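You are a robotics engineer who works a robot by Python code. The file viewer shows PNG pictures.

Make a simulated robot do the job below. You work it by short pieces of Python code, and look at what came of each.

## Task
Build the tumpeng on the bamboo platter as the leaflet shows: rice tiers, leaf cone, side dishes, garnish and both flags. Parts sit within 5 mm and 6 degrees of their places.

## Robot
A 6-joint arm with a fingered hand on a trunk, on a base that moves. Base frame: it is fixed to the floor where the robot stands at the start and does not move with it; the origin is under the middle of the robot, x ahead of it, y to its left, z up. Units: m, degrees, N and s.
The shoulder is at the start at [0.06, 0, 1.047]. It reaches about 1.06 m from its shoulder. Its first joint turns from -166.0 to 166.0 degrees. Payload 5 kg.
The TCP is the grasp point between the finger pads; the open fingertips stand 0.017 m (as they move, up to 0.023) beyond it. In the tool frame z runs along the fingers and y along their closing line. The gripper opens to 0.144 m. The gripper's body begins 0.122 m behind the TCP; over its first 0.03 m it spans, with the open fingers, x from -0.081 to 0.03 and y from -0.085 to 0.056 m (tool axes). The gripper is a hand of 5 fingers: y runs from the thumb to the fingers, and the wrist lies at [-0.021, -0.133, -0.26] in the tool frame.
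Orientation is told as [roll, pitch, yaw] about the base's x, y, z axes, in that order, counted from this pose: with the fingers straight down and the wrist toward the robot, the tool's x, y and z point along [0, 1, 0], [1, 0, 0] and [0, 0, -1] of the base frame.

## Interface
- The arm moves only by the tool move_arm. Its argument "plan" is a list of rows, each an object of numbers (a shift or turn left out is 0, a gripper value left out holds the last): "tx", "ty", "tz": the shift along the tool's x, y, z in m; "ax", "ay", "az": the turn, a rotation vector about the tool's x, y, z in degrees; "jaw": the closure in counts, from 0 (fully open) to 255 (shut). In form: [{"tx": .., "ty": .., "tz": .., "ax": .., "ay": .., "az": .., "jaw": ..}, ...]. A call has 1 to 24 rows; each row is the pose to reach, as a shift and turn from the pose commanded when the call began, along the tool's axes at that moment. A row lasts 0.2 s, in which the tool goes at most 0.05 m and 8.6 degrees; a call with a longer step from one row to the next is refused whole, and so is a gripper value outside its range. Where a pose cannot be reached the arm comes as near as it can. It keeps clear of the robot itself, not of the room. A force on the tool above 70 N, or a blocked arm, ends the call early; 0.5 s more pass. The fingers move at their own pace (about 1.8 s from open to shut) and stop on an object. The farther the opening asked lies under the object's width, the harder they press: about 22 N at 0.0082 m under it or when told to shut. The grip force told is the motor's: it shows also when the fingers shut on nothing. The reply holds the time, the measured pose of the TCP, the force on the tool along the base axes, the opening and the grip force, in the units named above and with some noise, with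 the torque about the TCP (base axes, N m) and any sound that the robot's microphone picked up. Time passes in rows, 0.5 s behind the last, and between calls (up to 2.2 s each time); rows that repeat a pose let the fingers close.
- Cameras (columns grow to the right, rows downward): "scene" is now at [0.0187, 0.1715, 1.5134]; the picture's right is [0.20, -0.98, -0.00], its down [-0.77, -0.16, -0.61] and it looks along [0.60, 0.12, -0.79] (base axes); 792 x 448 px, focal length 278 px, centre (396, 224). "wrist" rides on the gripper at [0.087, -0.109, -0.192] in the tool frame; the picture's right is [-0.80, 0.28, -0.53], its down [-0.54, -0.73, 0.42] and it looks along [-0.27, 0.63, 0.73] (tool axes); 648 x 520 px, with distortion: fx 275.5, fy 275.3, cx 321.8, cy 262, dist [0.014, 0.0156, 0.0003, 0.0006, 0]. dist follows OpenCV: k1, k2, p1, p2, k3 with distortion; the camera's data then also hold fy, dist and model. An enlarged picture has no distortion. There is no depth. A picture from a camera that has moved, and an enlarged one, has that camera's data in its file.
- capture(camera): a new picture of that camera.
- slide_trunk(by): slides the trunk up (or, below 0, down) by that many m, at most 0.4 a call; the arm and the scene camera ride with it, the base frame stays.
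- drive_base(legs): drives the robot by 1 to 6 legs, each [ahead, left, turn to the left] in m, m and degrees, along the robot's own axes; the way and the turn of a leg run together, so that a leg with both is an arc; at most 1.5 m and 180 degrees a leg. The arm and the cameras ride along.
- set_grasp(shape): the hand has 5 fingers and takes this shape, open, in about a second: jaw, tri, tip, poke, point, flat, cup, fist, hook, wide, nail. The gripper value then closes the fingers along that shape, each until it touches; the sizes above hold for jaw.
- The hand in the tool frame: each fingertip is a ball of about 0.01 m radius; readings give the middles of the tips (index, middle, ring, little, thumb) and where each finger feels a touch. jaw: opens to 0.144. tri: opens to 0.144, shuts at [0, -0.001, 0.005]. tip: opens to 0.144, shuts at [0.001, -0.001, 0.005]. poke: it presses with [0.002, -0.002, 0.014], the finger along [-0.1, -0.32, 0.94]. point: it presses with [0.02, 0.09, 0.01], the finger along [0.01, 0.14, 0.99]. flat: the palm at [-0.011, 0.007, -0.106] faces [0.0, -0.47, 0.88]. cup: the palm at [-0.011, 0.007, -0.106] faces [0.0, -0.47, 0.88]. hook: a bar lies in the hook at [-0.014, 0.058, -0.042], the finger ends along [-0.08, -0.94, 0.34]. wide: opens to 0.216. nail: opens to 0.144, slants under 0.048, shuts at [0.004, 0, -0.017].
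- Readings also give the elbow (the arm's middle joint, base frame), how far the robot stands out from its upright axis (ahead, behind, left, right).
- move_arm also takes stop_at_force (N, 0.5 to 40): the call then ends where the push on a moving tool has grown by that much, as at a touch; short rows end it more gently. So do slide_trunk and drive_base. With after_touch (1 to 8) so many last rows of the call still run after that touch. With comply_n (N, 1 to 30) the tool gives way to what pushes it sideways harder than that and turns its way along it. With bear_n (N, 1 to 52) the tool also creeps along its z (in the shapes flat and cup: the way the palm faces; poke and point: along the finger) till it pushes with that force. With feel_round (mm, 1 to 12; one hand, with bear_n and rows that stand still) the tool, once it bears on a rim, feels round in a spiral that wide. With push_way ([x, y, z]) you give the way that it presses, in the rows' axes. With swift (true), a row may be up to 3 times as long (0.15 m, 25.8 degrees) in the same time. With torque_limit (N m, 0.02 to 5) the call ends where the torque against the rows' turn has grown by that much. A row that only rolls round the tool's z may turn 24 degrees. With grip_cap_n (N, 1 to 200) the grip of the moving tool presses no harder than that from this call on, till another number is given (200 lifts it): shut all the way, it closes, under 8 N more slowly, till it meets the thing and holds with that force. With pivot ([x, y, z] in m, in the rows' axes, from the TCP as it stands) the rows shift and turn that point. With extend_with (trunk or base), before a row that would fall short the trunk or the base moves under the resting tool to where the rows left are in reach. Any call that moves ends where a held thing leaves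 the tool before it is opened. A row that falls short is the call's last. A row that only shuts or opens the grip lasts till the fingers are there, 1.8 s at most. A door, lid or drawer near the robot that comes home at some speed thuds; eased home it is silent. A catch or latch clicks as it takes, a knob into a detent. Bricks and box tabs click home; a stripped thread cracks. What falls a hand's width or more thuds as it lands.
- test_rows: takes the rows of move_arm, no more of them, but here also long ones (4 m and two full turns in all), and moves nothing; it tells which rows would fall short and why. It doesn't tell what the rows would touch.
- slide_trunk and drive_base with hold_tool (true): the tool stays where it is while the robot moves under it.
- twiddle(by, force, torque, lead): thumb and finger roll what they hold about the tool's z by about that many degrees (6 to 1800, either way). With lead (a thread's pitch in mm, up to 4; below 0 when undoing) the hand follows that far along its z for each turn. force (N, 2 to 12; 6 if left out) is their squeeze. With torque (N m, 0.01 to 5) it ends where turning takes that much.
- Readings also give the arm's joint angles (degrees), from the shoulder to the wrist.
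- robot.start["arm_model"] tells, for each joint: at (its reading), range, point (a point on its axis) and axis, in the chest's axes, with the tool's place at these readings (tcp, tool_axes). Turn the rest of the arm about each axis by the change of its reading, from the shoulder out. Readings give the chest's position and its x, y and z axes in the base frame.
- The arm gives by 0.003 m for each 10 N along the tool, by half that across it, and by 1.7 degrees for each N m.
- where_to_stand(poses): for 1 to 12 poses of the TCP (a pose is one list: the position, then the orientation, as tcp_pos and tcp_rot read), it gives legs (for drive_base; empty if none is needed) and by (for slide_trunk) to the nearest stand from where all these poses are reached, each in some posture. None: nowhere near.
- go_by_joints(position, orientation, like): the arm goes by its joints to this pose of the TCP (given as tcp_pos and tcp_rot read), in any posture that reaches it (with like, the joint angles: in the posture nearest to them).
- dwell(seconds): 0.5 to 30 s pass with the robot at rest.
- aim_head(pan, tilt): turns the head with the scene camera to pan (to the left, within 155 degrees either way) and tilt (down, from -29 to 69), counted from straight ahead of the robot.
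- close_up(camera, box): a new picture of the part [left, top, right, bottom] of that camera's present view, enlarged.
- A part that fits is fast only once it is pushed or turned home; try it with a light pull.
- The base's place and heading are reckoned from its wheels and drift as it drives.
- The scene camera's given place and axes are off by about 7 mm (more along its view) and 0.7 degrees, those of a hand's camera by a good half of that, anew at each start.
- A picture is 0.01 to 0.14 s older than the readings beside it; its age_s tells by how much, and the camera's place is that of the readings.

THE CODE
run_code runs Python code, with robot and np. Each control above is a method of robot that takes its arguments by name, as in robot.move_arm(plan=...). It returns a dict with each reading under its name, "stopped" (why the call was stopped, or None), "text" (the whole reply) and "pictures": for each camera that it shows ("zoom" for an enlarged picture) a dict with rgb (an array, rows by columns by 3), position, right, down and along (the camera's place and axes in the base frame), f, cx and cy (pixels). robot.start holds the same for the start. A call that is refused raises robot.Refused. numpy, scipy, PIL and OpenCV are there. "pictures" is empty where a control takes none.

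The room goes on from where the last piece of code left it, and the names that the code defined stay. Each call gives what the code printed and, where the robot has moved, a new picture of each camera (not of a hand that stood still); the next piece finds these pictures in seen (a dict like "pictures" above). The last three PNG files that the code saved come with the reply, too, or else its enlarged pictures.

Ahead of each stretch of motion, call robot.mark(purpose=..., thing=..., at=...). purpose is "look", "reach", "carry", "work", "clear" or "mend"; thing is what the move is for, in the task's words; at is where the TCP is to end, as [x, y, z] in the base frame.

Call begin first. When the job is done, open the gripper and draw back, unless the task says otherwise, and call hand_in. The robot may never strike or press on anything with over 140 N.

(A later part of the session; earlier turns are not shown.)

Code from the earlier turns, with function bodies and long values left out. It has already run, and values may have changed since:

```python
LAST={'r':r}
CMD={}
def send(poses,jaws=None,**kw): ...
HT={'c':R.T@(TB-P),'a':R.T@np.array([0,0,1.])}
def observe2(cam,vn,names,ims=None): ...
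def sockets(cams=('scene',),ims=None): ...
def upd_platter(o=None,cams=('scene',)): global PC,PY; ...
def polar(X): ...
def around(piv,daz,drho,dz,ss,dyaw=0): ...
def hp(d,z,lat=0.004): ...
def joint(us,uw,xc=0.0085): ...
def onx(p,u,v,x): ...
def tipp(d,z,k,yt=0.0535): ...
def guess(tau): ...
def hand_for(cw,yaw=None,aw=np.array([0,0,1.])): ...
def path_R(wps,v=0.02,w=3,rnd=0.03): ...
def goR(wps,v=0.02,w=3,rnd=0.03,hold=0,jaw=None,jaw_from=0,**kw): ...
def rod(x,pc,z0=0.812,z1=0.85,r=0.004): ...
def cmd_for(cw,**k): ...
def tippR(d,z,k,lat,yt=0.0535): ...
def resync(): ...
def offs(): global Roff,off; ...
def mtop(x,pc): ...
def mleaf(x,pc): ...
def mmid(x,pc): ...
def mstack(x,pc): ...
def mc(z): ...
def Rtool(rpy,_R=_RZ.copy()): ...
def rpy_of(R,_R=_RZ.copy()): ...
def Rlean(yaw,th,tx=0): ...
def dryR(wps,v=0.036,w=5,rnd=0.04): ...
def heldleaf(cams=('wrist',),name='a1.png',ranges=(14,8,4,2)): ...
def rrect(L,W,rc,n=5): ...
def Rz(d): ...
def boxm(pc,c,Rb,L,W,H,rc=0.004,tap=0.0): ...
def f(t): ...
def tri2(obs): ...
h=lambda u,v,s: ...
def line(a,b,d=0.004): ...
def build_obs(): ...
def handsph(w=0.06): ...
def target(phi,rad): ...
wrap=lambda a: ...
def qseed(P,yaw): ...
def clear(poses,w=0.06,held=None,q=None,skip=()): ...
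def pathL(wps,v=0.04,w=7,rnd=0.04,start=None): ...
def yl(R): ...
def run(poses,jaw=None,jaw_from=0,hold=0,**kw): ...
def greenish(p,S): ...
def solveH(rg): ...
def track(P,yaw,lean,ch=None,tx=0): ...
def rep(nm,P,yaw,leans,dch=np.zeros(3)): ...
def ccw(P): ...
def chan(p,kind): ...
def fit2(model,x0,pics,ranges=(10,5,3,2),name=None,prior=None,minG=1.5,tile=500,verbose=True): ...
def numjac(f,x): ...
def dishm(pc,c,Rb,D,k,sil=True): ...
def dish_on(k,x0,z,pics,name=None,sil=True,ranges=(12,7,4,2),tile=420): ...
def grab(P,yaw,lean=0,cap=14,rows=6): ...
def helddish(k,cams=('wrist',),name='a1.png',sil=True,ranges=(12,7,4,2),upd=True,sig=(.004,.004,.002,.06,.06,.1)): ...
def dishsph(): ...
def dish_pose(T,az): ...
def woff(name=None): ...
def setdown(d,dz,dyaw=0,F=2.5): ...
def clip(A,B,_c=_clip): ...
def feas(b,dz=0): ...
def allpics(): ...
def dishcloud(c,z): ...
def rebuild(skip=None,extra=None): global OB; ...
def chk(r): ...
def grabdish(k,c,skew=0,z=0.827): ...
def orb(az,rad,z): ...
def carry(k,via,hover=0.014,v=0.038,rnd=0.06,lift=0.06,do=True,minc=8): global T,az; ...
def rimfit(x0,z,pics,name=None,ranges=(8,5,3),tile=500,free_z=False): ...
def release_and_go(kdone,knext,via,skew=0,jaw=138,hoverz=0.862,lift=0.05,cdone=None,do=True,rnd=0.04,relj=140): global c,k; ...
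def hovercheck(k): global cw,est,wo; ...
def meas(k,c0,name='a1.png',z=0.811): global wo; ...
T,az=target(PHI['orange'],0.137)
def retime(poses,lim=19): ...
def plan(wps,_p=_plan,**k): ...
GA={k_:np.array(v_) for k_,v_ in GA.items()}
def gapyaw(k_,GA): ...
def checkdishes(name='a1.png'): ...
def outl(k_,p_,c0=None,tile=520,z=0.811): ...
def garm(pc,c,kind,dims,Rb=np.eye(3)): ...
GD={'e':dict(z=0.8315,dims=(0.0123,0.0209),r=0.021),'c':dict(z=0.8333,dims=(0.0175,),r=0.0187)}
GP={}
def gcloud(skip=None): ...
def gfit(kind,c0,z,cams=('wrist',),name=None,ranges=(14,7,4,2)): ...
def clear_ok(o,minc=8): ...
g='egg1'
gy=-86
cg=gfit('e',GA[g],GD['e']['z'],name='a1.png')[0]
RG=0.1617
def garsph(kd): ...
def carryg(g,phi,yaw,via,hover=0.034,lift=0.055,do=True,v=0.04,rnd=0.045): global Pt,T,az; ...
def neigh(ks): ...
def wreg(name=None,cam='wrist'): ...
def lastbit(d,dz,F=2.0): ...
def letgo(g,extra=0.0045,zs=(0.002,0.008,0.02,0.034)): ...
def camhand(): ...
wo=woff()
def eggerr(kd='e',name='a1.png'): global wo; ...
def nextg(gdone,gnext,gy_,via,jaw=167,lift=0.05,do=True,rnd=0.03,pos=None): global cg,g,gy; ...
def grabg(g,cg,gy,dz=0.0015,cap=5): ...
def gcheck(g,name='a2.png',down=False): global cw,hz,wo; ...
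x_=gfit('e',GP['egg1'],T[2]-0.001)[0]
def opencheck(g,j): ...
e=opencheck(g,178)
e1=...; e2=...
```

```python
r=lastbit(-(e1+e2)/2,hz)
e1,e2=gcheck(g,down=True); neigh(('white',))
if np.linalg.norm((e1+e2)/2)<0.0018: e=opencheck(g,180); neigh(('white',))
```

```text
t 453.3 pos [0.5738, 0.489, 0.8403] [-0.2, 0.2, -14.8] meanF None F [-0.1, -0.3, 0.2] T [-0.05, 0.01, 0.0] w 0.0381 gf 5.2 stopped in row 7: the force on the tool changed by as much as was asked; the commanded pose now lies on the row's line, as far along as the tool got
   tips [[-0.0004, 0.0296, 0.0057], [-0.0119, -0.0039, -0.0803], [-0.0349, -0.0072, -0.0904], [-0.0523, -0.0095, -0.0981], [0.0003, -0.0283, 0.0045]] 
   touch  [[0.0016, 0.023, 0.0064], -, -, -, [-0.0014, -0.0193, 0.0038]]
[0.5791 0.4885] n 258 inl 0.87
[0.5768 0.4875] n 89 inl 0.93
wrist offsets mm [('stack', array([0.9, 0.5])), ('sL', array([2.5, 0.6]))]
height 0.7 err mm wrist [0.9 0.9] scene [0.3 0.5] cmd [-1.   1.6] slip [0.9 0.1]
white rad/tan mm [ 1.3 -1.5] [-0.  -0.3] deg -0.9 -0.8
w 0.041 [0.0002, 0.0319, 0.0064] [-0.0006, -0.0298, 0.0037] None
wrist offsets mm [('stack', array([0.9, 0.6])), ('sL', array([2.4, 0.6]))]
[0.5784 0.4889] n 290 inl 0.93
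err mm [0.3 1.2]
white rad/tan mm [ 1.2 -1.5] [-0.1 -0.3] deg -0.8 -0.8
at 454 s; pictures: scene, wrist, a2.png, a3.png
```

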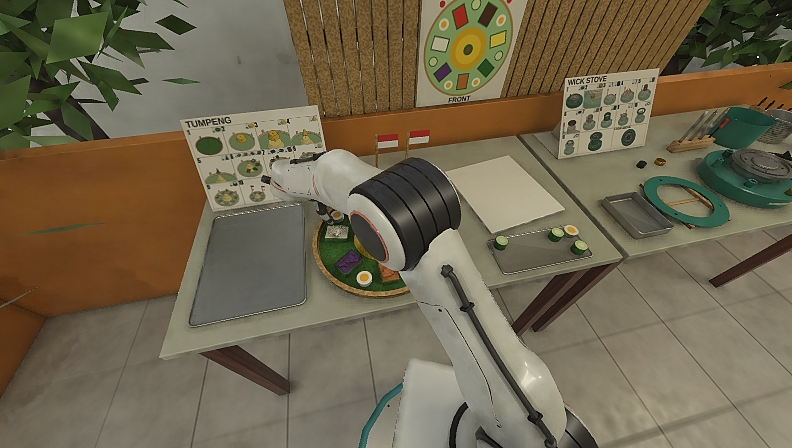

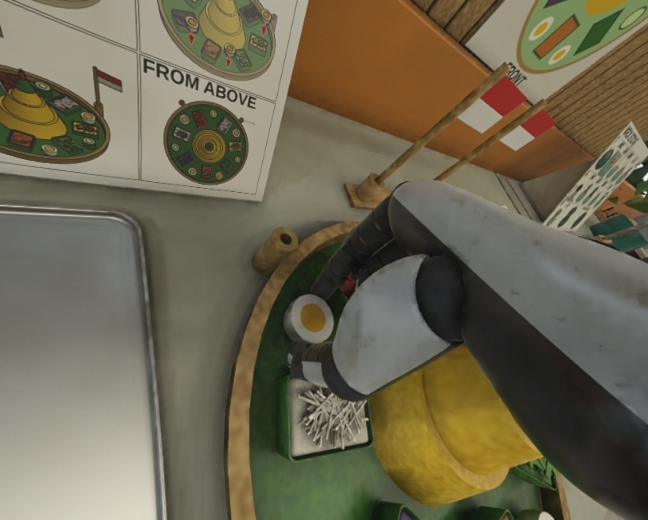

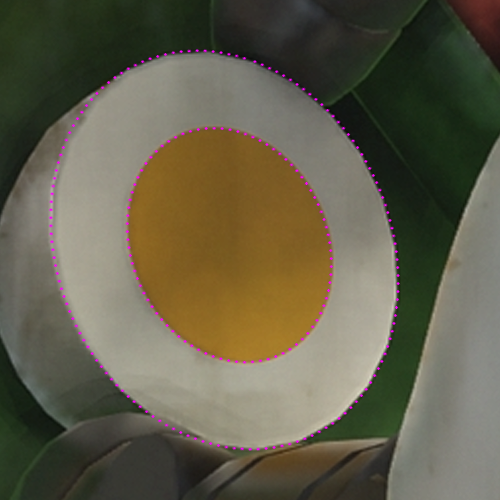

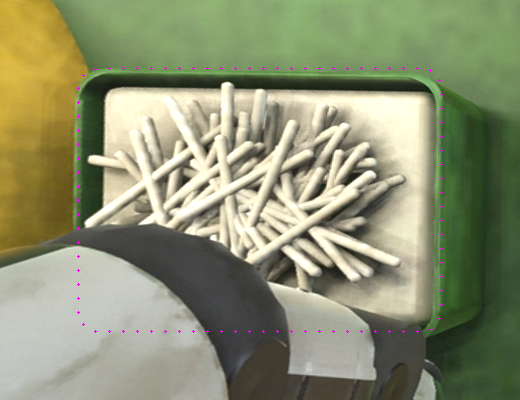

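```python
for k_ in ('egg4','cuc2','cuc3'):
    GA[k_]=gfit(k_[0],GA[k_]+[0.0005,0.0003],GD[k_[0]]['z'],('scene',))[0]
nextg('egg3','egg4',61,[(orb(42,0.15,0.945),-12),(orb(-25,0.15,0.955),5)],rnd=0.035,lift=0.06)
```

```text
[ 0.6686 -0.2561] n 123 inl 0.98
[ 0.6493 -0.2115] n 67 inl 1.0
[ 0.6113 -0.2729] n 71 inl 1.0
{'n': 24, 'ik': 0.0, 'dq': 19, 'm5': 25, 'tump': 46, 'rim': 21, 'flag1': 70, 'flag2': 99, 'leaflet': 114, 'dishes': 0, 'garnish': 1} later 60 17 at grip 9 0.0 [  35.   47.   68.   13.   87. -135.] 2nd row [0.     0.     0.0207]
t 461.3 pos [0.665, -0.2592, 0.8542] [-0.1, -0.3, 60.6] meanF  [0.14, 0.15, 0.22] F [-0.4, -0.4, -0.1] T [0.01, 0.01, 0.0] w 0.0486 gf 0.0 None
   tips [[0.0004, 0.035, 0.0061], [-0.0116, -0.005, -0.0666], [-0.0346, -0.0099, -0.0785], [-0.0524, -0.0114, -0.088], [-0.0005, -0.036, 0.0035]] 
   touch None
[ 0.6692 -0.2572] n 276 inl 0.92
map [ 0.6686 -0.2561]
[0.5755 0.4867] n 114 inl 0.97
egg3 scene err [-1.  -0.3]
at 461 s; pictures: scene, wrist, a1.png
```

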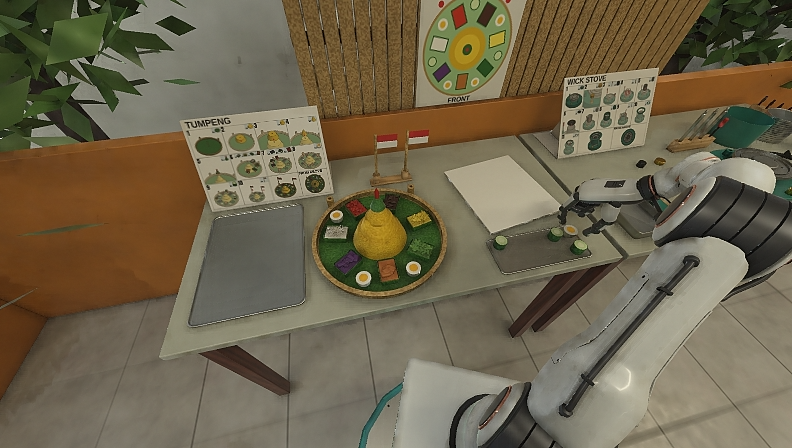

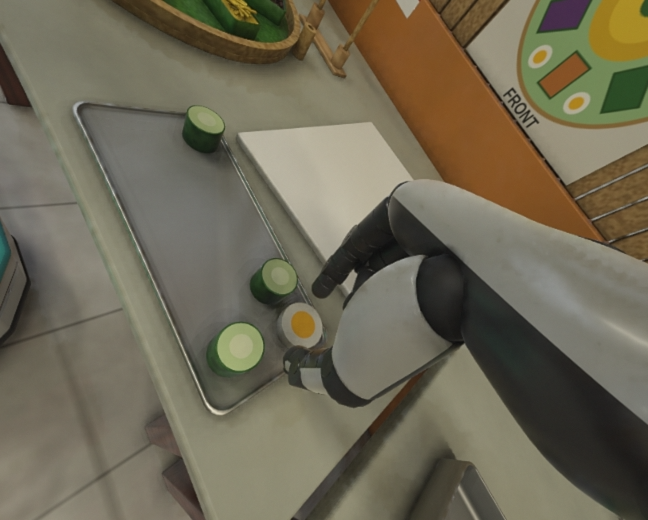

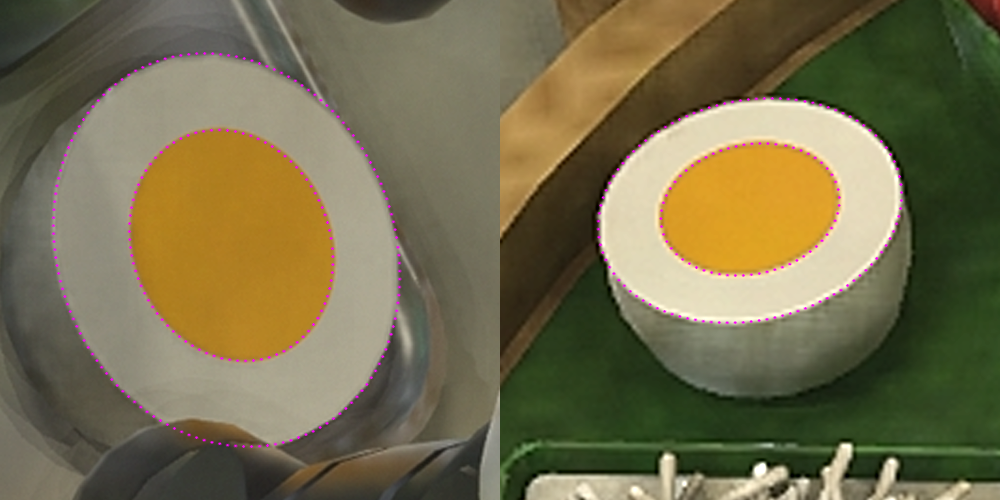

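```python
c_=grabg(g,cg,gy)
if abs(HT['c'][0])<0.003 and LAST['r']['grasp_force']>3.5:
    if carryg(g,38.571,62.3,[(orb(-48,0.23,0.895),62)],hover=0.014,v=0.044,rnd=0.04,lift=0.06): e1,e2=gcheck(g); neigh(('yellow','brown'))
```

```text
[ 0.6702 -0.2569] n 270 inl 0.81
t 463.9 pos [0.6703, -0.2555, 0.8318] [-0.1, -0.3, 60.6] meanF  [-0.06, -0.17, 0.31] F [-0.3, 0.5, -0.4] T [-0.02, -0.03, -0.03] w 0.0371 gf 5.0 None
   tips [[0.0012, 0.0276, 0.0061], [-0.0112, -0.0064, -0.0771], [-0.0351, -0.0106, -0.087], [-0.0509, -0.0097, -0.0948], [0.0001, -0.0314, 0.0033]] 
   touch  [[0.0006, 0.0203, 0.0056], -, -, -, [0.0002, -0.0211, 0.0044]]
[ 0.672  -0.2551] n 267 inl 0.77
top in tool [-0.0004 -0.0001  0.0012]
{'n': 15, 'ik': 0.0, 'dq': 6, 'm5': 45, 'tump': 60, 'rim': 14, 'flag1': 85, 'flag2': 79, 'leaflet': 239, 'dishes': 10, 'garnish': 9} [-13.  33.  92.  36.  45. -95.] 
 at place {'n': 1, 'ik': 0.0, 'dq': 2, 'm5': 43, 'tump': 73, 'rim': 22, 'flag1': 86, 'flag2': 79, 'leaflet': 235, 'dishes': 2, 'garnish': 184}
t 468.2 pos [0.6755, 0.254, 0.8501] [0.1, -0.2, 61.9] meanF  [-0.03, 0.0, -0.33] F [0.3, 0.6, -0.2] T [0.01, 0.01, 0.01] w 0.0371 gf 5.5 None
   tips [[0.0006, 0.0279, 0.0058], [-0.0114, -0.0042, -0.0814], [-0.0364, -0.0064, -0.0905], [-0.0517, -0.0077, -0.0988], [0.0001, -0.0314, 0.0033]] 
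   touch  [[-0.0004, 0.0205, 0.0068], -, -, -, [0.0007, -0.0208, 0.0036]]
[0.6775 0.2534] n 241 inl 0.8
[0.6765 0.2529] n 106 inl 0.85
wrist offsets mm [('stack', array([0.2, 0.6])), ('sL', array([0.8, 1.8]))]
height 11.9 err mm wrist [-1.3 -3.4] scene [-1.7 -2.7] cmd [-0.  0.] slip [0.8 0.2]
yellow rad/tan mm [ 1.3 -5.1] [ 0.8 -4.7] deg 0.6 0.4
brown rad/tan mm [ 1.  -0.9] [ 0.2 -1.5] deg -0.5 -0.6
at 468 s; pictures: scene, wrist, a1.png, a2.png, a3.png
```

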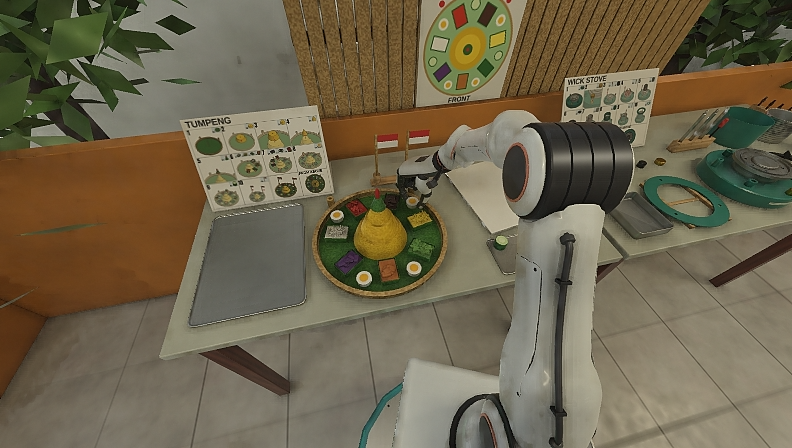

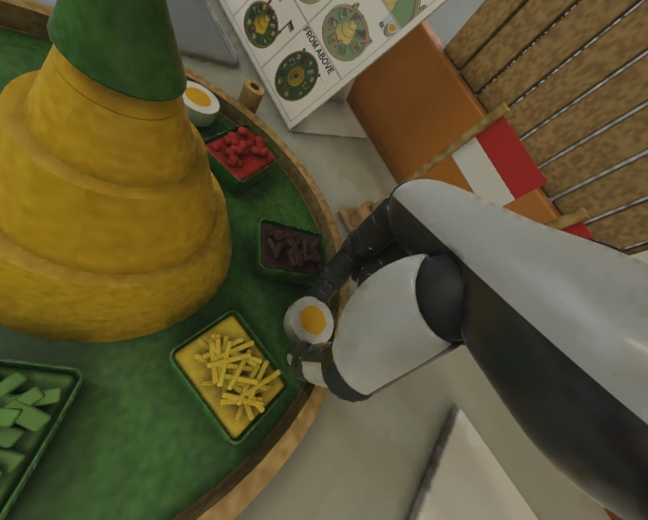

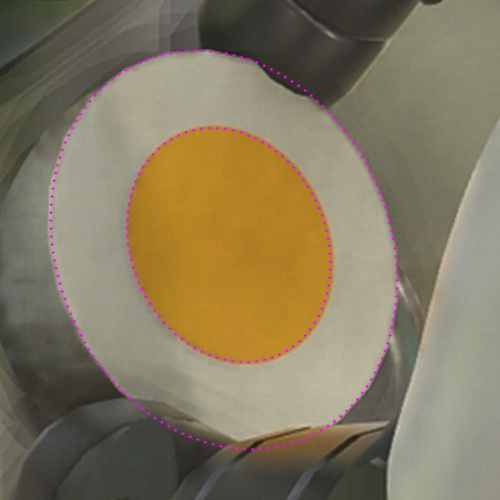

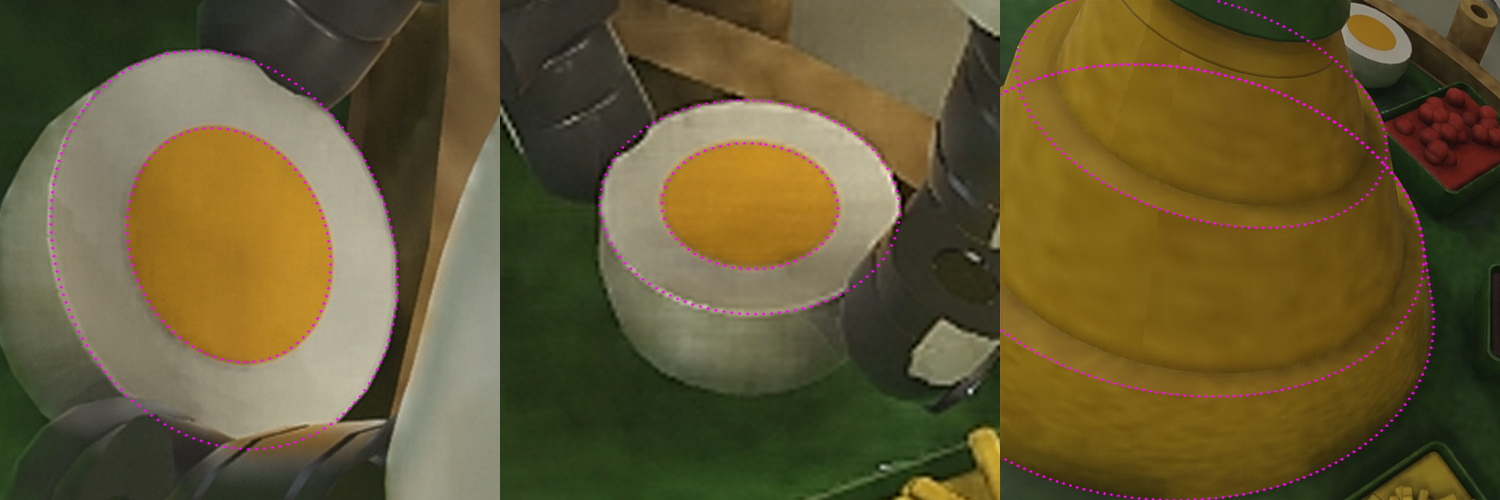

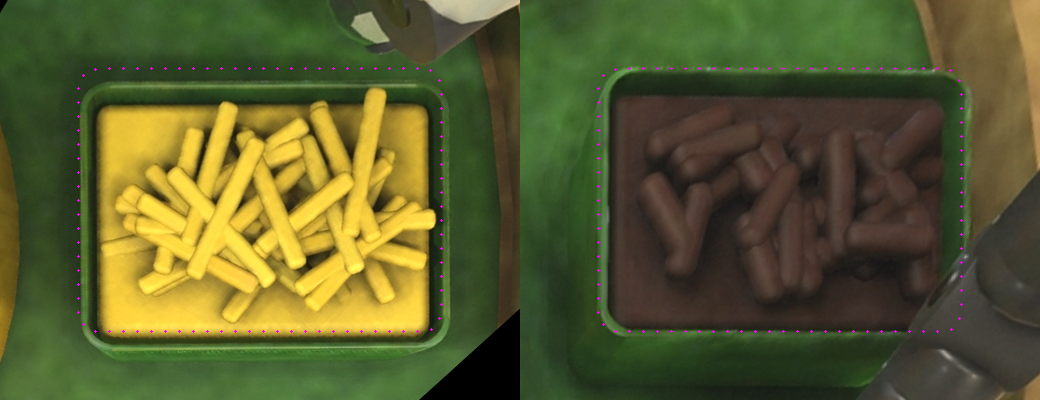

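```python
r=lastbit(-(e1+e2)/2,hz)
e1,e2=gcheck(g,down=True)
if np.linalg.norm((e1+e2)/2)<0.0018: e=opencheck(g,178); neigh(('yellow','brown'))
```

```text
t 470.3 pos [0.6794, 0.2575, 0.8371] [0.1, -0.2, 61.9] meanF None F [0.1, 0.5, 1.7] T [0.0, 0.04, 0.05] w 0.0371 gf 5.1 stopped in row 8: the force on the tool changed by as much as was asked; the commanded pose now lies on the row's line, as far along as the tool got
   tips [[0.0006, 0.0279, 0.0058], [-0.0114, -0.0042, -0.0814], [-0.0364, -0.0064, -0.0905], [-0.0517, -0.0077, -0.0988], [0.0001, -0.0314, 0.0033]] 
   touch  [[-0.0003, 0.0203, 0.0067], -, -, -, [0.0011, -0.0211, 0.0045]]
[0.6813 0.258 ] n 249 inl 0.69
[0.6788 0.2557] n 103 inl 0.92
wrist offsets mm [('stack', array([1.1, 1.4])), ('sL', array([0.6, 0.6]))]
height -2.3 err mm wrist [2.2 1.4] scene [0.6 0.2] cmd [1.4 1.7] slip [0.6 0.3]
w 0.0432 [0.0004, 0.0313, 0.0059] [0.0003, -0.0332, 0.0047] None
wrist offsets mm [('stack', array([1.1, 1.4])), ('sL', array([0.7, 0.7]))]
[0.6792 0.2569] n 309 inl 0.88
err mm [0.1 0.3]
yellow rad/tan mm [ 0.8 -3.6] [ 0.1 -3.1] deg 0.8 0.5
brown rad/tan mm [0.9 0.4] [ 0.6 -0.2] deg -0.2 -0.2
at 472 s; pictures: scene, wrist, a2.png, a3.png
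```

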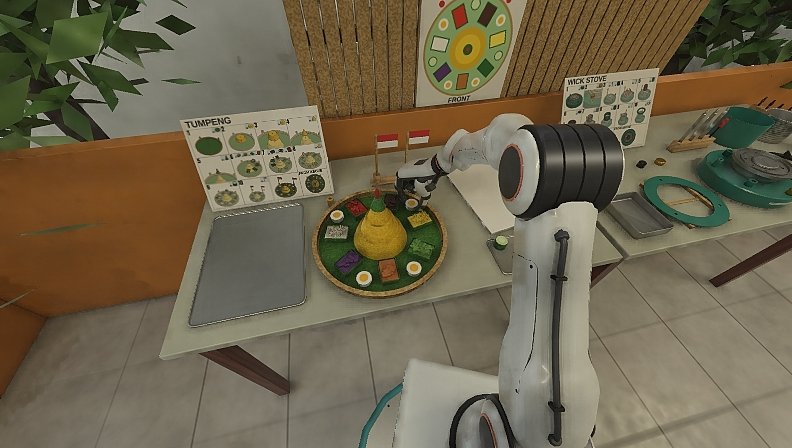

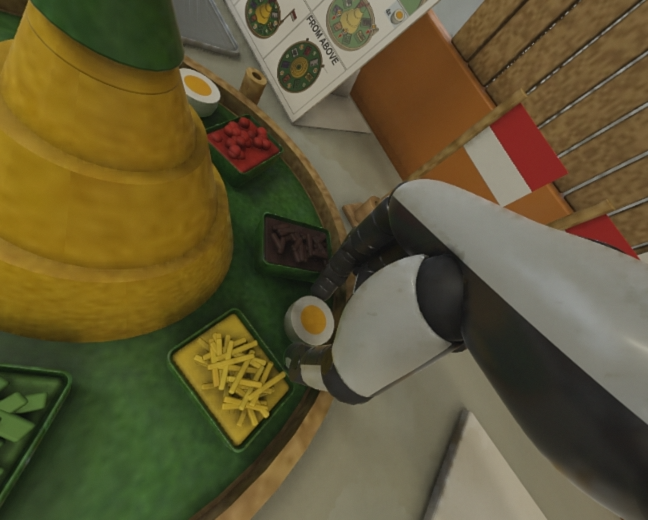

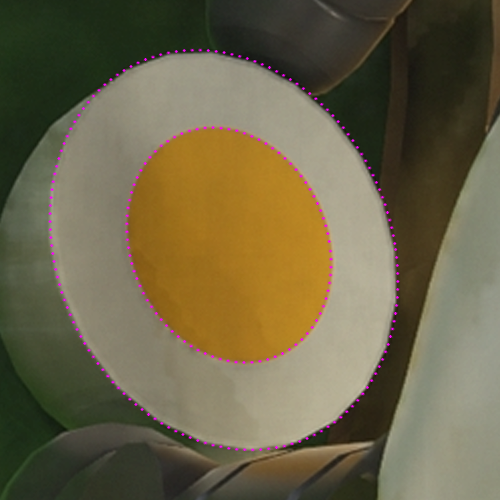

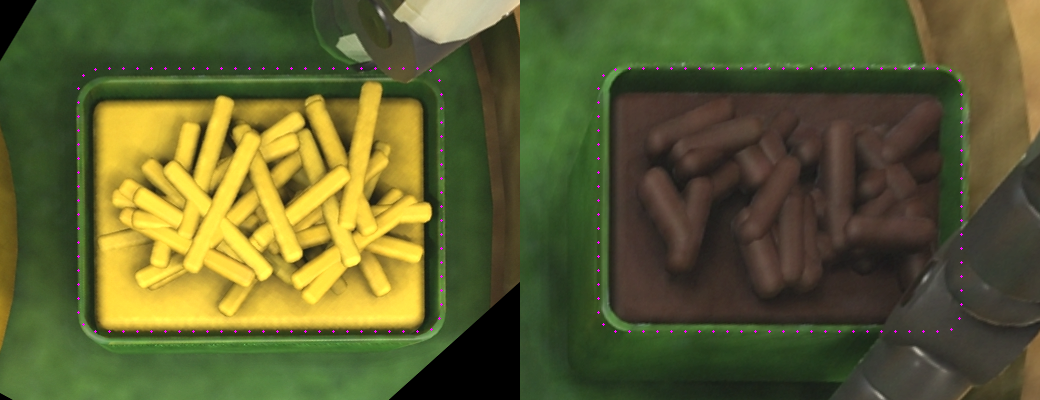

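```python
Tegg4=T.copy(); GA.pop('egg4',None); GP['egg4']=T[:2].copy(); rebuild(extra=gcloud())
for phi,yaws in ((90,(113.7,-66.3)),(-167.143,(36.6,)),(-12.857,(10.9,))):
    Tq,azq=target(phi,RG)
    for y_ in yaws:
        for ln in (0,-6):
            Pq=np.r_[Tq[:2],0.8415]; q,e=track(Pq,y_,ln); q2,e2=track(Pq+[0,0,0.06],y_,ln)
            print(phi,y_,ln,q.round(),q2.round(),round(e2,1),clear([(Pq,Rlean(y_,ln))],w=0.042,q=q)[0])
```

```text
90 113.7 0 [ -22.   65.   38.    9.   96. -128.] [ -22.   64.   33.    5.  103. -127.] 0.0 {'n': 1, 'ik': 0.0, 'dq': 0, 'm5': 96, 'tump': 74, 'rim': 22, 'flag1': 21, 'flag2': 53, 'leaflet': 99, 'dishes': 3, 'garnish': 64}
90 113.7 -6 [ -22.   57.   52.   16.   84. -131.] [ -22.   54.   49.   12.   90. -130.] 0.0 {'n': 1, 'ik': 0.0, 'dq': 0, 'm5': 84, 'tump': 74, 'rim': 22, 'flag1': 37, 'flag2': 72, 'leaflet': 104, 'dishes': 3, 'garnish': 62}
90 -66.3 0 [-43.  65.  38. -70. 111.  78.] [-43.  64.  33. -75. 119.  69.] 0.0 {'n': 1, 'ik': 0.0, 'dq': 0, 'm5': 111, 'tump': 44, 'rim': 22, 'flag1': 73, 'flag2': 116, 'leaflet': 75, 'dishes': 4, 'garnish': 67}
90 -66.3 -6 [-43.  79.  12. -82. 132.  55.] [-43.  75.  12. -87. 137.  48.] 9.3 {'n': 1, 'ik': 4.4, 'dq': 0, 'm5': 132, 'tump': 27, 'rim': 22, 'flag1': 62, 'flag2': 110, 'leaflet': 53, 'dishes': 4, 'garnish': 69}
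-167.143 36.6 0 [-53.  18. 118. -54.  14.  59.] [-53.  12. 116. -37.  22.  38.] 0.0 {'n': 1, 'ik': 0.0, 'dq': 0, 'm5': 14, 'tump': 44, 'rim': 22, 'flag1': 270, 'flag2': 337, 'leaflet': 222, 'dishes': 3, 'garnish': 67}
-167.143 36.6 -6 [-56.  19. 116. -64.  22.  64.] [-56.  13. 114. -50.  28.  45.] 0.0 {'n': 1, 'ik': 0.0, 'dq': 0, 'm5': 22, 'tump': 53, 'rim': 22, 'flag1': 278, 'flag2': 347, 'leaflet': 222, 'dishes': 3, 'garnish': 69}
-12.857 10.9 0 [-19.  10. 130. -53.   7.  56.] [-19.   3. 128. -24.  16.  22.] 0.0 {'n': 1, 'ik': 0.0, 'dq': 0, 'm5': 7, 'tump': 74, 'rim': 22, 'flag1': 239, 'flag2': 232, 'leaflet': 364, 'dishes': 1, 'garnish': 64}
-12.857 10.9 -6 [-23.  10. 129. -71.  15.  69.] [-23.   3. 127. -46.  21.  40.] 0.0 {'n': 1, 'ik': 0.0, 'dq': 0, 'm5': 15, 'tump': 74, 'rim': 22, 'flag1': 235, 'flag2': 231, 'leaflet': 360, 'dishes': 1, 'garnish': 62}
at 472 s; pictures: none, as the robot has not moved
```

```python
T=Tegg4
nextg('egg4','cuc1',18,[],rnd=0.035,lift=0.06,jaw=174)
```

```text
{'n': 12, 'ik': 0.0, 'dq': 6, 'm5': 25, 'tump': 74, 'rim': 21, 'flag1': 84, 'flag2': 77, 'leaflet': 235, 'dishes': 0, 'garnish': 0} later 40 42 at grip 108 0.0 [ 14.   9. 127.  54.  25. -91.] 2nd row [0.     0.     0.0201]
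t 475.5 pos [0.5792, -0.0414, 0.861] [-0.2, 0.1, 18.0] meanF  [0.19, 0.08, -0.21] F [-0.1, -0.2, 0.3] T [-0.01, 0.01, -0.01] w 0.0457 gf 0.0 None
   tips [[0.0011, 0.0332, 0.0062], [-0.0124, -0.0054, -0.0663], [-0.035, -0.0099, -0.0793], [-0.052, -0.0105, -0.0876], [0.0005, -0.0345, 0.0042]] 
   touch None
[ 0.5821 -0.0406] n 143 inl 0.99
map [ 0.581  -0.0412]
[0.6778 0.2556] n 107 inl 0.99
egg4 scene err [-0.4  0. ]
at 475 s; pictures: scene, wrist, a1.png
```

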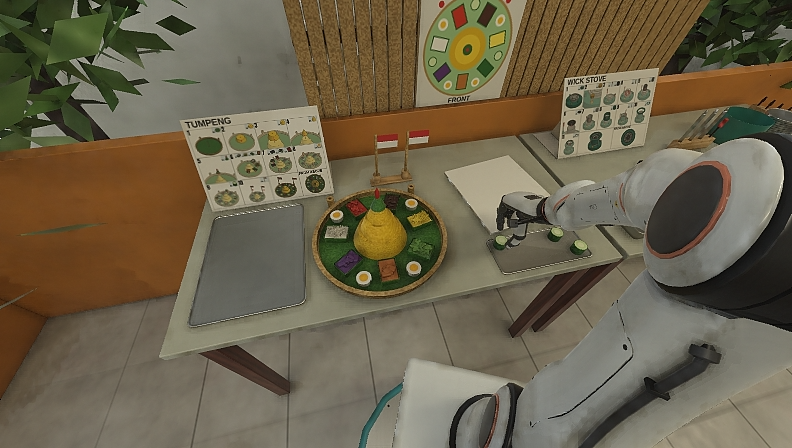

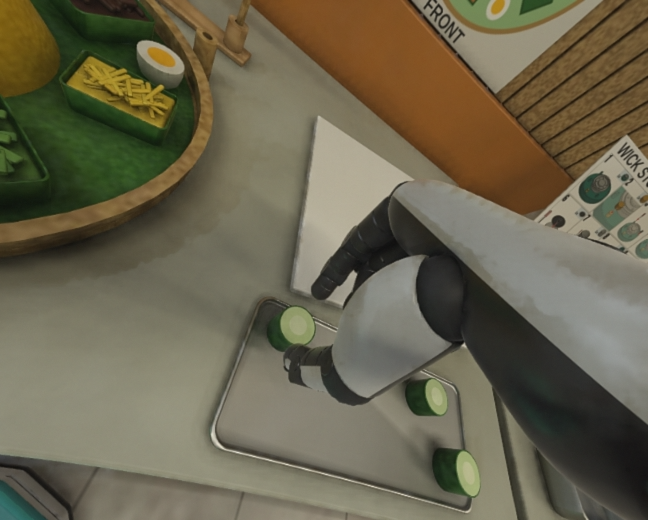

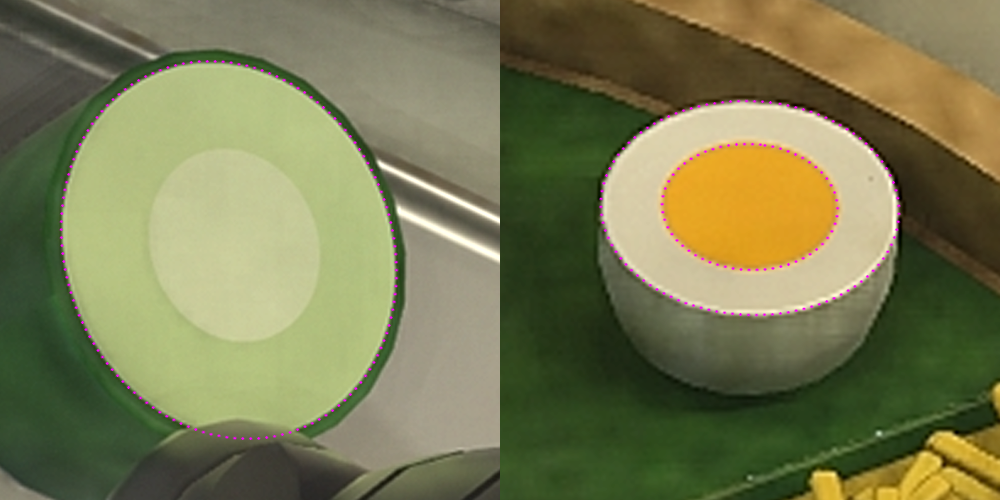

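```python
c_=grabg(g,cg,gy,dz=0.001)
if abs(HT['c'][0])<0.003 and LAST['r']['grasp_force']>3.5:
    if carryg(g,-12.857,9.5,[],hover=0.014,v=0.04,rnd=0.025,lift=0.065): e1,e2=gcheck(g); neigh(('green','yellow'))
    else:
        if carryg(g,-12.857,9.5,[(orb(-79,0.185,0.895),10)],hover=0.014,v=0.04,rnd=0.025,lift=0.06): e1,e2=gcheck(g); neigh(('green','yellow'))
```

```text
[ 0.5828 -0.0408] n 143 inl 0.98
t 478.2 pos [0.5827, -0.039, 0.8342] [-0.2, 0.1, 18.0] meanF  [0.06, 0.04, -0.1] F [-0.2, -0.1, -0.7] T [-0.01, -0.01, -0.02] w 0.0351 gf 5.0 None
   tips [[0.0, 0.0259, 0.0057], [-0.0123, -0.0053, -0.0777], [-0.0355, -0.0082, -0.0866], [-0.051, -0.0105, -0.0956], [0.0, -0.0279, 0.0041]] 
   touch  [[-0.0019, 0.0185, 0.0058], -, -, -, [0.0003, -0.0185, 0.0041]]
[ 0.5839 -0.0398] n 157 inl 0.9
top in tool [-0.      0.0006  0.0005]
{'n': 11, 'ik': 0.0, 'dq': 18, 'm5': 10, 'tump': 62, 'rim': 16, 'flag1': 239, 'flag2': 233, 'leaflet': 368, 'dishes': 10, 'garnish': 73} [-20.   8. 130. -48.  10.  51.] 
 at place {'n': 1, 'ik': 0.0, 'dq': 13, 'm5': 8, 'tump': 72, 'rim': 22, 'flag1': 240, 'flag2': 233, 'leaflet': 365, 'dishes': 2, 'garnish': 65}
t 481.7 pos [0.5638, 0.173, 0.8542] [0.2, -0.1, 9.6] meanF  [0.05, -0.11, -0.44] F [-1.0, -0.7, -1.1] T [-0.02, 0.01, 0.01] w 0.0351 gf 4.5 None
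   tips [[0.0001, 0.0276, 0.0065], [-0.0122, -0.0042, -0.0817], [-0.0364, -0.0081, -0.0901], [-0.0522, -0.0074, -0.0982], [0.0, -0.0279, 0.0041]] 
   touch  [[-0.0012, 0.0187, 0.0067], -, -, -, [0.0009, -0.0193, 0.0038]]
[0.5645 0.171 ] n 158 inl 0.96
[0.5651 0.171 ] n 22 inl 0.86
wrist offsets mm [('stack', array([-1. , -0.2])), ('sR', array([-1.9, -0.1]))]
height 13.6 err mm wrist [ 0.4 -0.8] scene [-0.4 -1. ] cmd [0. 0.] slip [-1.2 -0.8]
green rad/tan mm [1.1 1.6] [1.2 1.2] deg 0.6 0.6
yellow rad/tan mm [-0.4 -2.8] [-0.4 -1.7] deg 0.2 0.6
at 482 s; pictures: scene, wrist, a1.png, a2.png, a3.png
```

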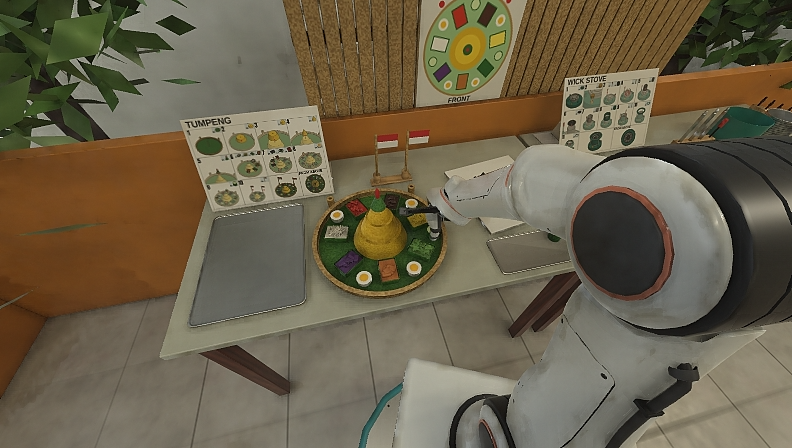

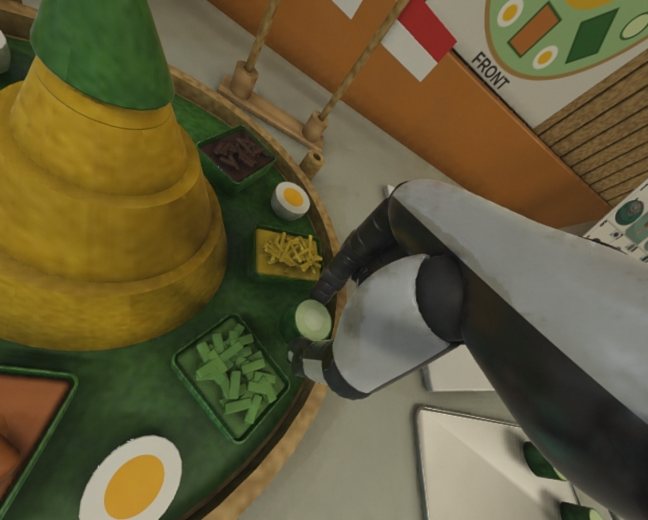

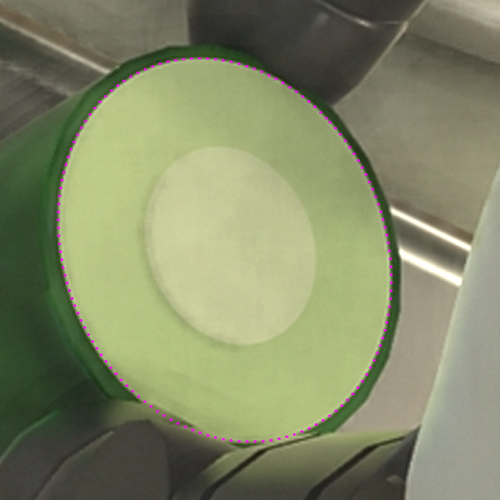

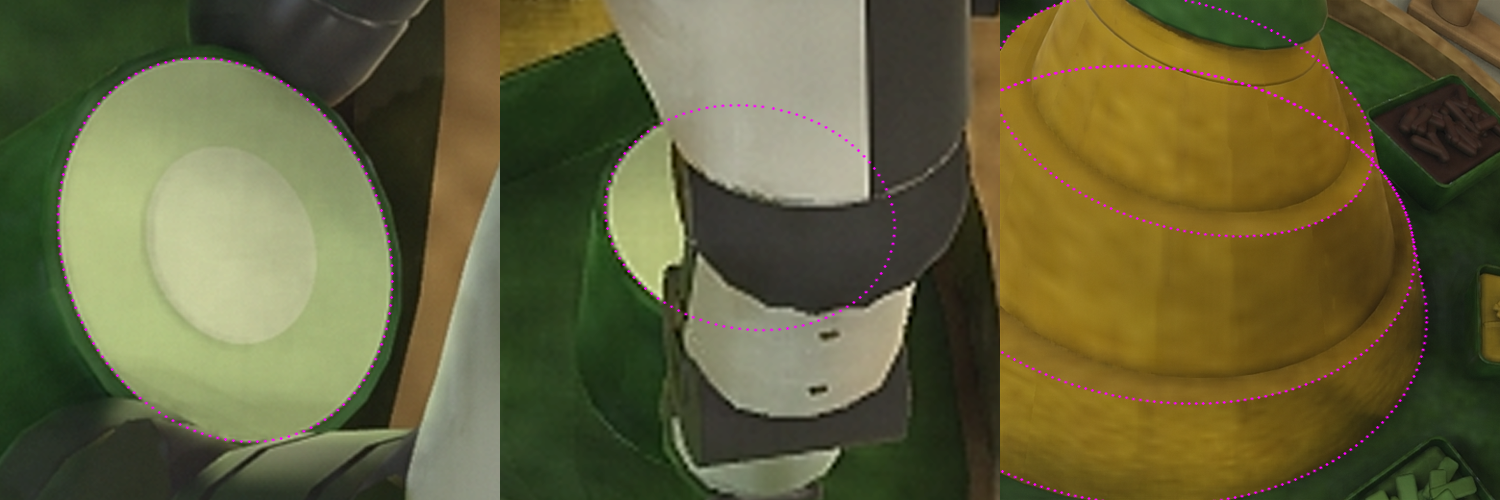

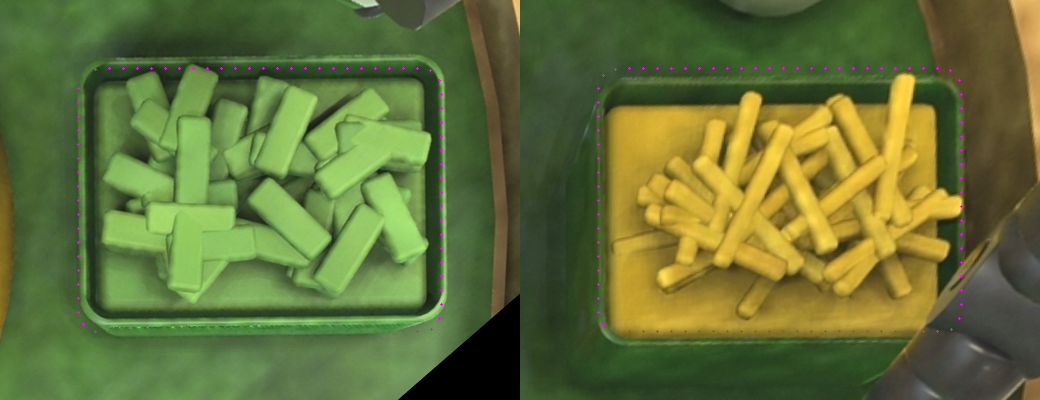

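```python
r=lastbit(-(e1+e2)/2,hz)
e1,e2=gcheck(g,down=True)
if np.linalg.norm(e1)<0.0022: e=opencheck(g,186); neigh(('green','yellow'))
```

```text
t 483.7 pos [0.5643, 0.1718, 0.8397] [0.2, -0.1, 9.6] meanF None F [1.1, 0.2, -0.1] T [0.01, -0.01, 0.01] w 0.0351 gf 5.2 stopped in row 7: the force on the tool changed by as much as was asked; the commanded pose now lies on the row's line, as far along as the tool got
   tips [[-0.0005, 0.0272, 0.0048], [-0.0122, -0.0042, -0.0817], [-0.0364, -0.0081, -0.0901], [-0.0522, -0.0074, -0.0982], [0.0, -0.0279, 0.0041]] 
   touch  [[-0.0003, 0.0186, 0.0055], -, -, -, [0.0015, -0.0194, 0.0042]]
[0.5652 0.1723] n 156 inl 0.97
[0.5646 0.1711] n 22 inl 0.95
wrist offsets mm [('stack', array([1.3, 1.6])), ('sR', array([1.7, 1.5]))]
height -0.4 err mm wrist [-1.8 -1.2] scene [-1.  -0.8] cmd [-0.6 -0. ] slip [-0.6 -0.7]
w 0.0363 [-0.0003, 0.0283, 0.0056] [-0.0001, -0.03, 0.004] None
wrist offsets mm [('stack', array([1.3, 1.6])), ('sR', array([1.6, 1.4]))]
[0.5649 0.1725] n 164 inl 1.0
err mm [-2.1 -0.9]
green rad/tan mm [ 1.6 -1.1] [ 0.8 -0.9] deg 0.6 0.6
yellow rad/tan mm [-0.7 -3.8] [-0.7 -2.4] deg 0.1 0.4
at 484 s; pictures: scene, wrist, a2.png, a3.png
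```

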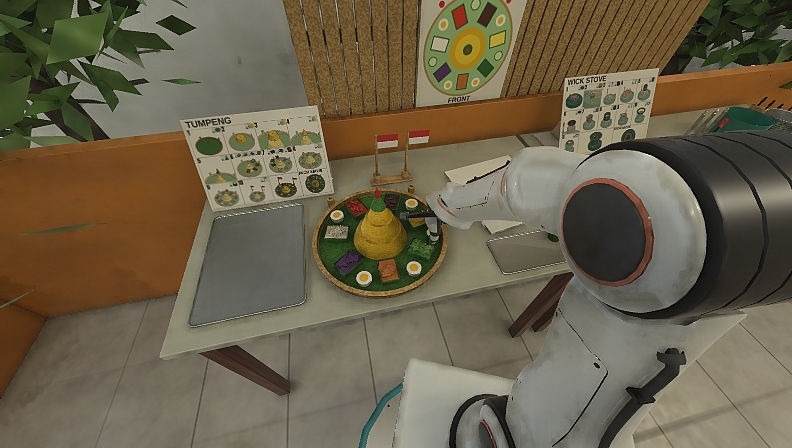

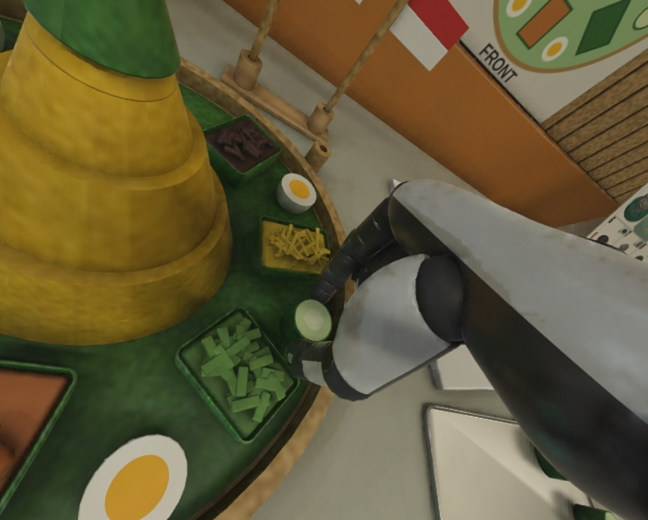

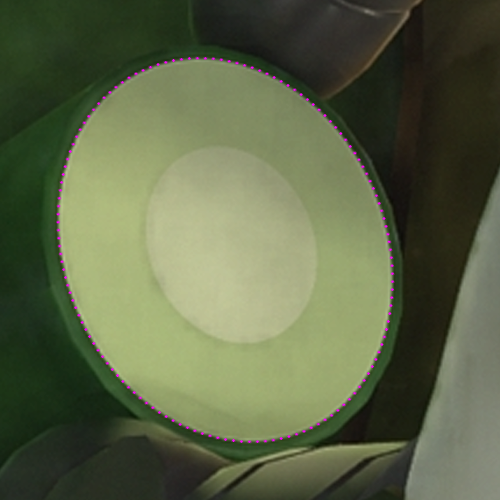

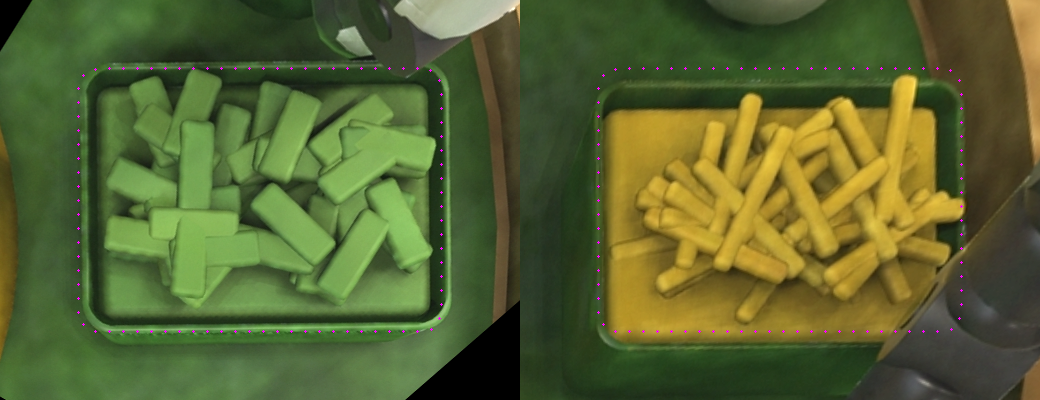

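```python
print([a for a in gapyaw('cuc2',{k_:v_ for k_,v_ in GA.items() if k_!='cuc1'}) if a[1]>8])
nextg('cuc1','cuc2',-28,[],rnd=0.03,lift=0.06,jaw=172)
checkdishes('a2.png')
```

```text
[(-90, 14), (-80, 20), (-70, 26), (-60, 32), (-50, 38), (-40, 44), (-30, 48), (-20, 42), (-10, 36), (0, 30), (10, 24), (20, 18), (30, 13), (40, 9), (80, 10)]
{'n': 15, 'ik': 0.0, 'dq': 16, 'm5': 8, 'tump': 75, 'rim': 23, 'flag1': 239, 'flag2': 234, 'leaflet': 366, 'dishes': 0, 'garnish': 3} later 55 52 at grip 48 0.0 [ 20.  20. 113. -28.  14.  27.] 2nd row [0.     0.     0.0187]
t 488.6 pos [0.6486, -0.2104, 0.8618] [-0.3, 0.0, -28.0] meanF  [0.02, 0.2, 0.02] F [0.6, 0.4, 0.1] T [-0.01, -0.02, 0.0] w 0.0454 gf 0.0 None
   tips [[-0.0005, 0.033, 0.0054], [-0.0119, -0.0049, -0.0675], [-0.0354, -0.0114, -0.078], [-0.0515, -0.012, -0.0878], [0.0001, -0.0348, 0.0042]] 
   touch None
[ 0.6508 -0.2101] n 139 inl 0.96
map [ 0.6493 -0.2115]
[0.5636 0.1709] n 66 inl 1.0
cuc1 scene err [-1.9 -1. ]
orange rad/tan mm [-0.3 -0.6] [ 0.  -1.2] deg -0.3 -0.2
green rad/tan mm [ 1.7 -1.3] [2.  0.3] deg 0.8 1.0
yellow rad/tan mm [-0.5 -4. ] [ 0.8 -2. ] deg 0.5 0.5
brown rad/tan mm [1.1 0.5] [ 1.2 -0.6] deg -0.8 -0.5
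red rad/tan mm [-2.2  0.7] [-2.   1.6] deg 0.2 0.5
white rad/tan mm [-1.2  0.9] [-0.7 -0.4] deg -0.6 -0.7
purple rad/tan mm [0.1 0.8] [0.8 1.4] deg -1.5 -1.6
at 489 s; pictures: scene, wrist, a1.png, a2.png
```

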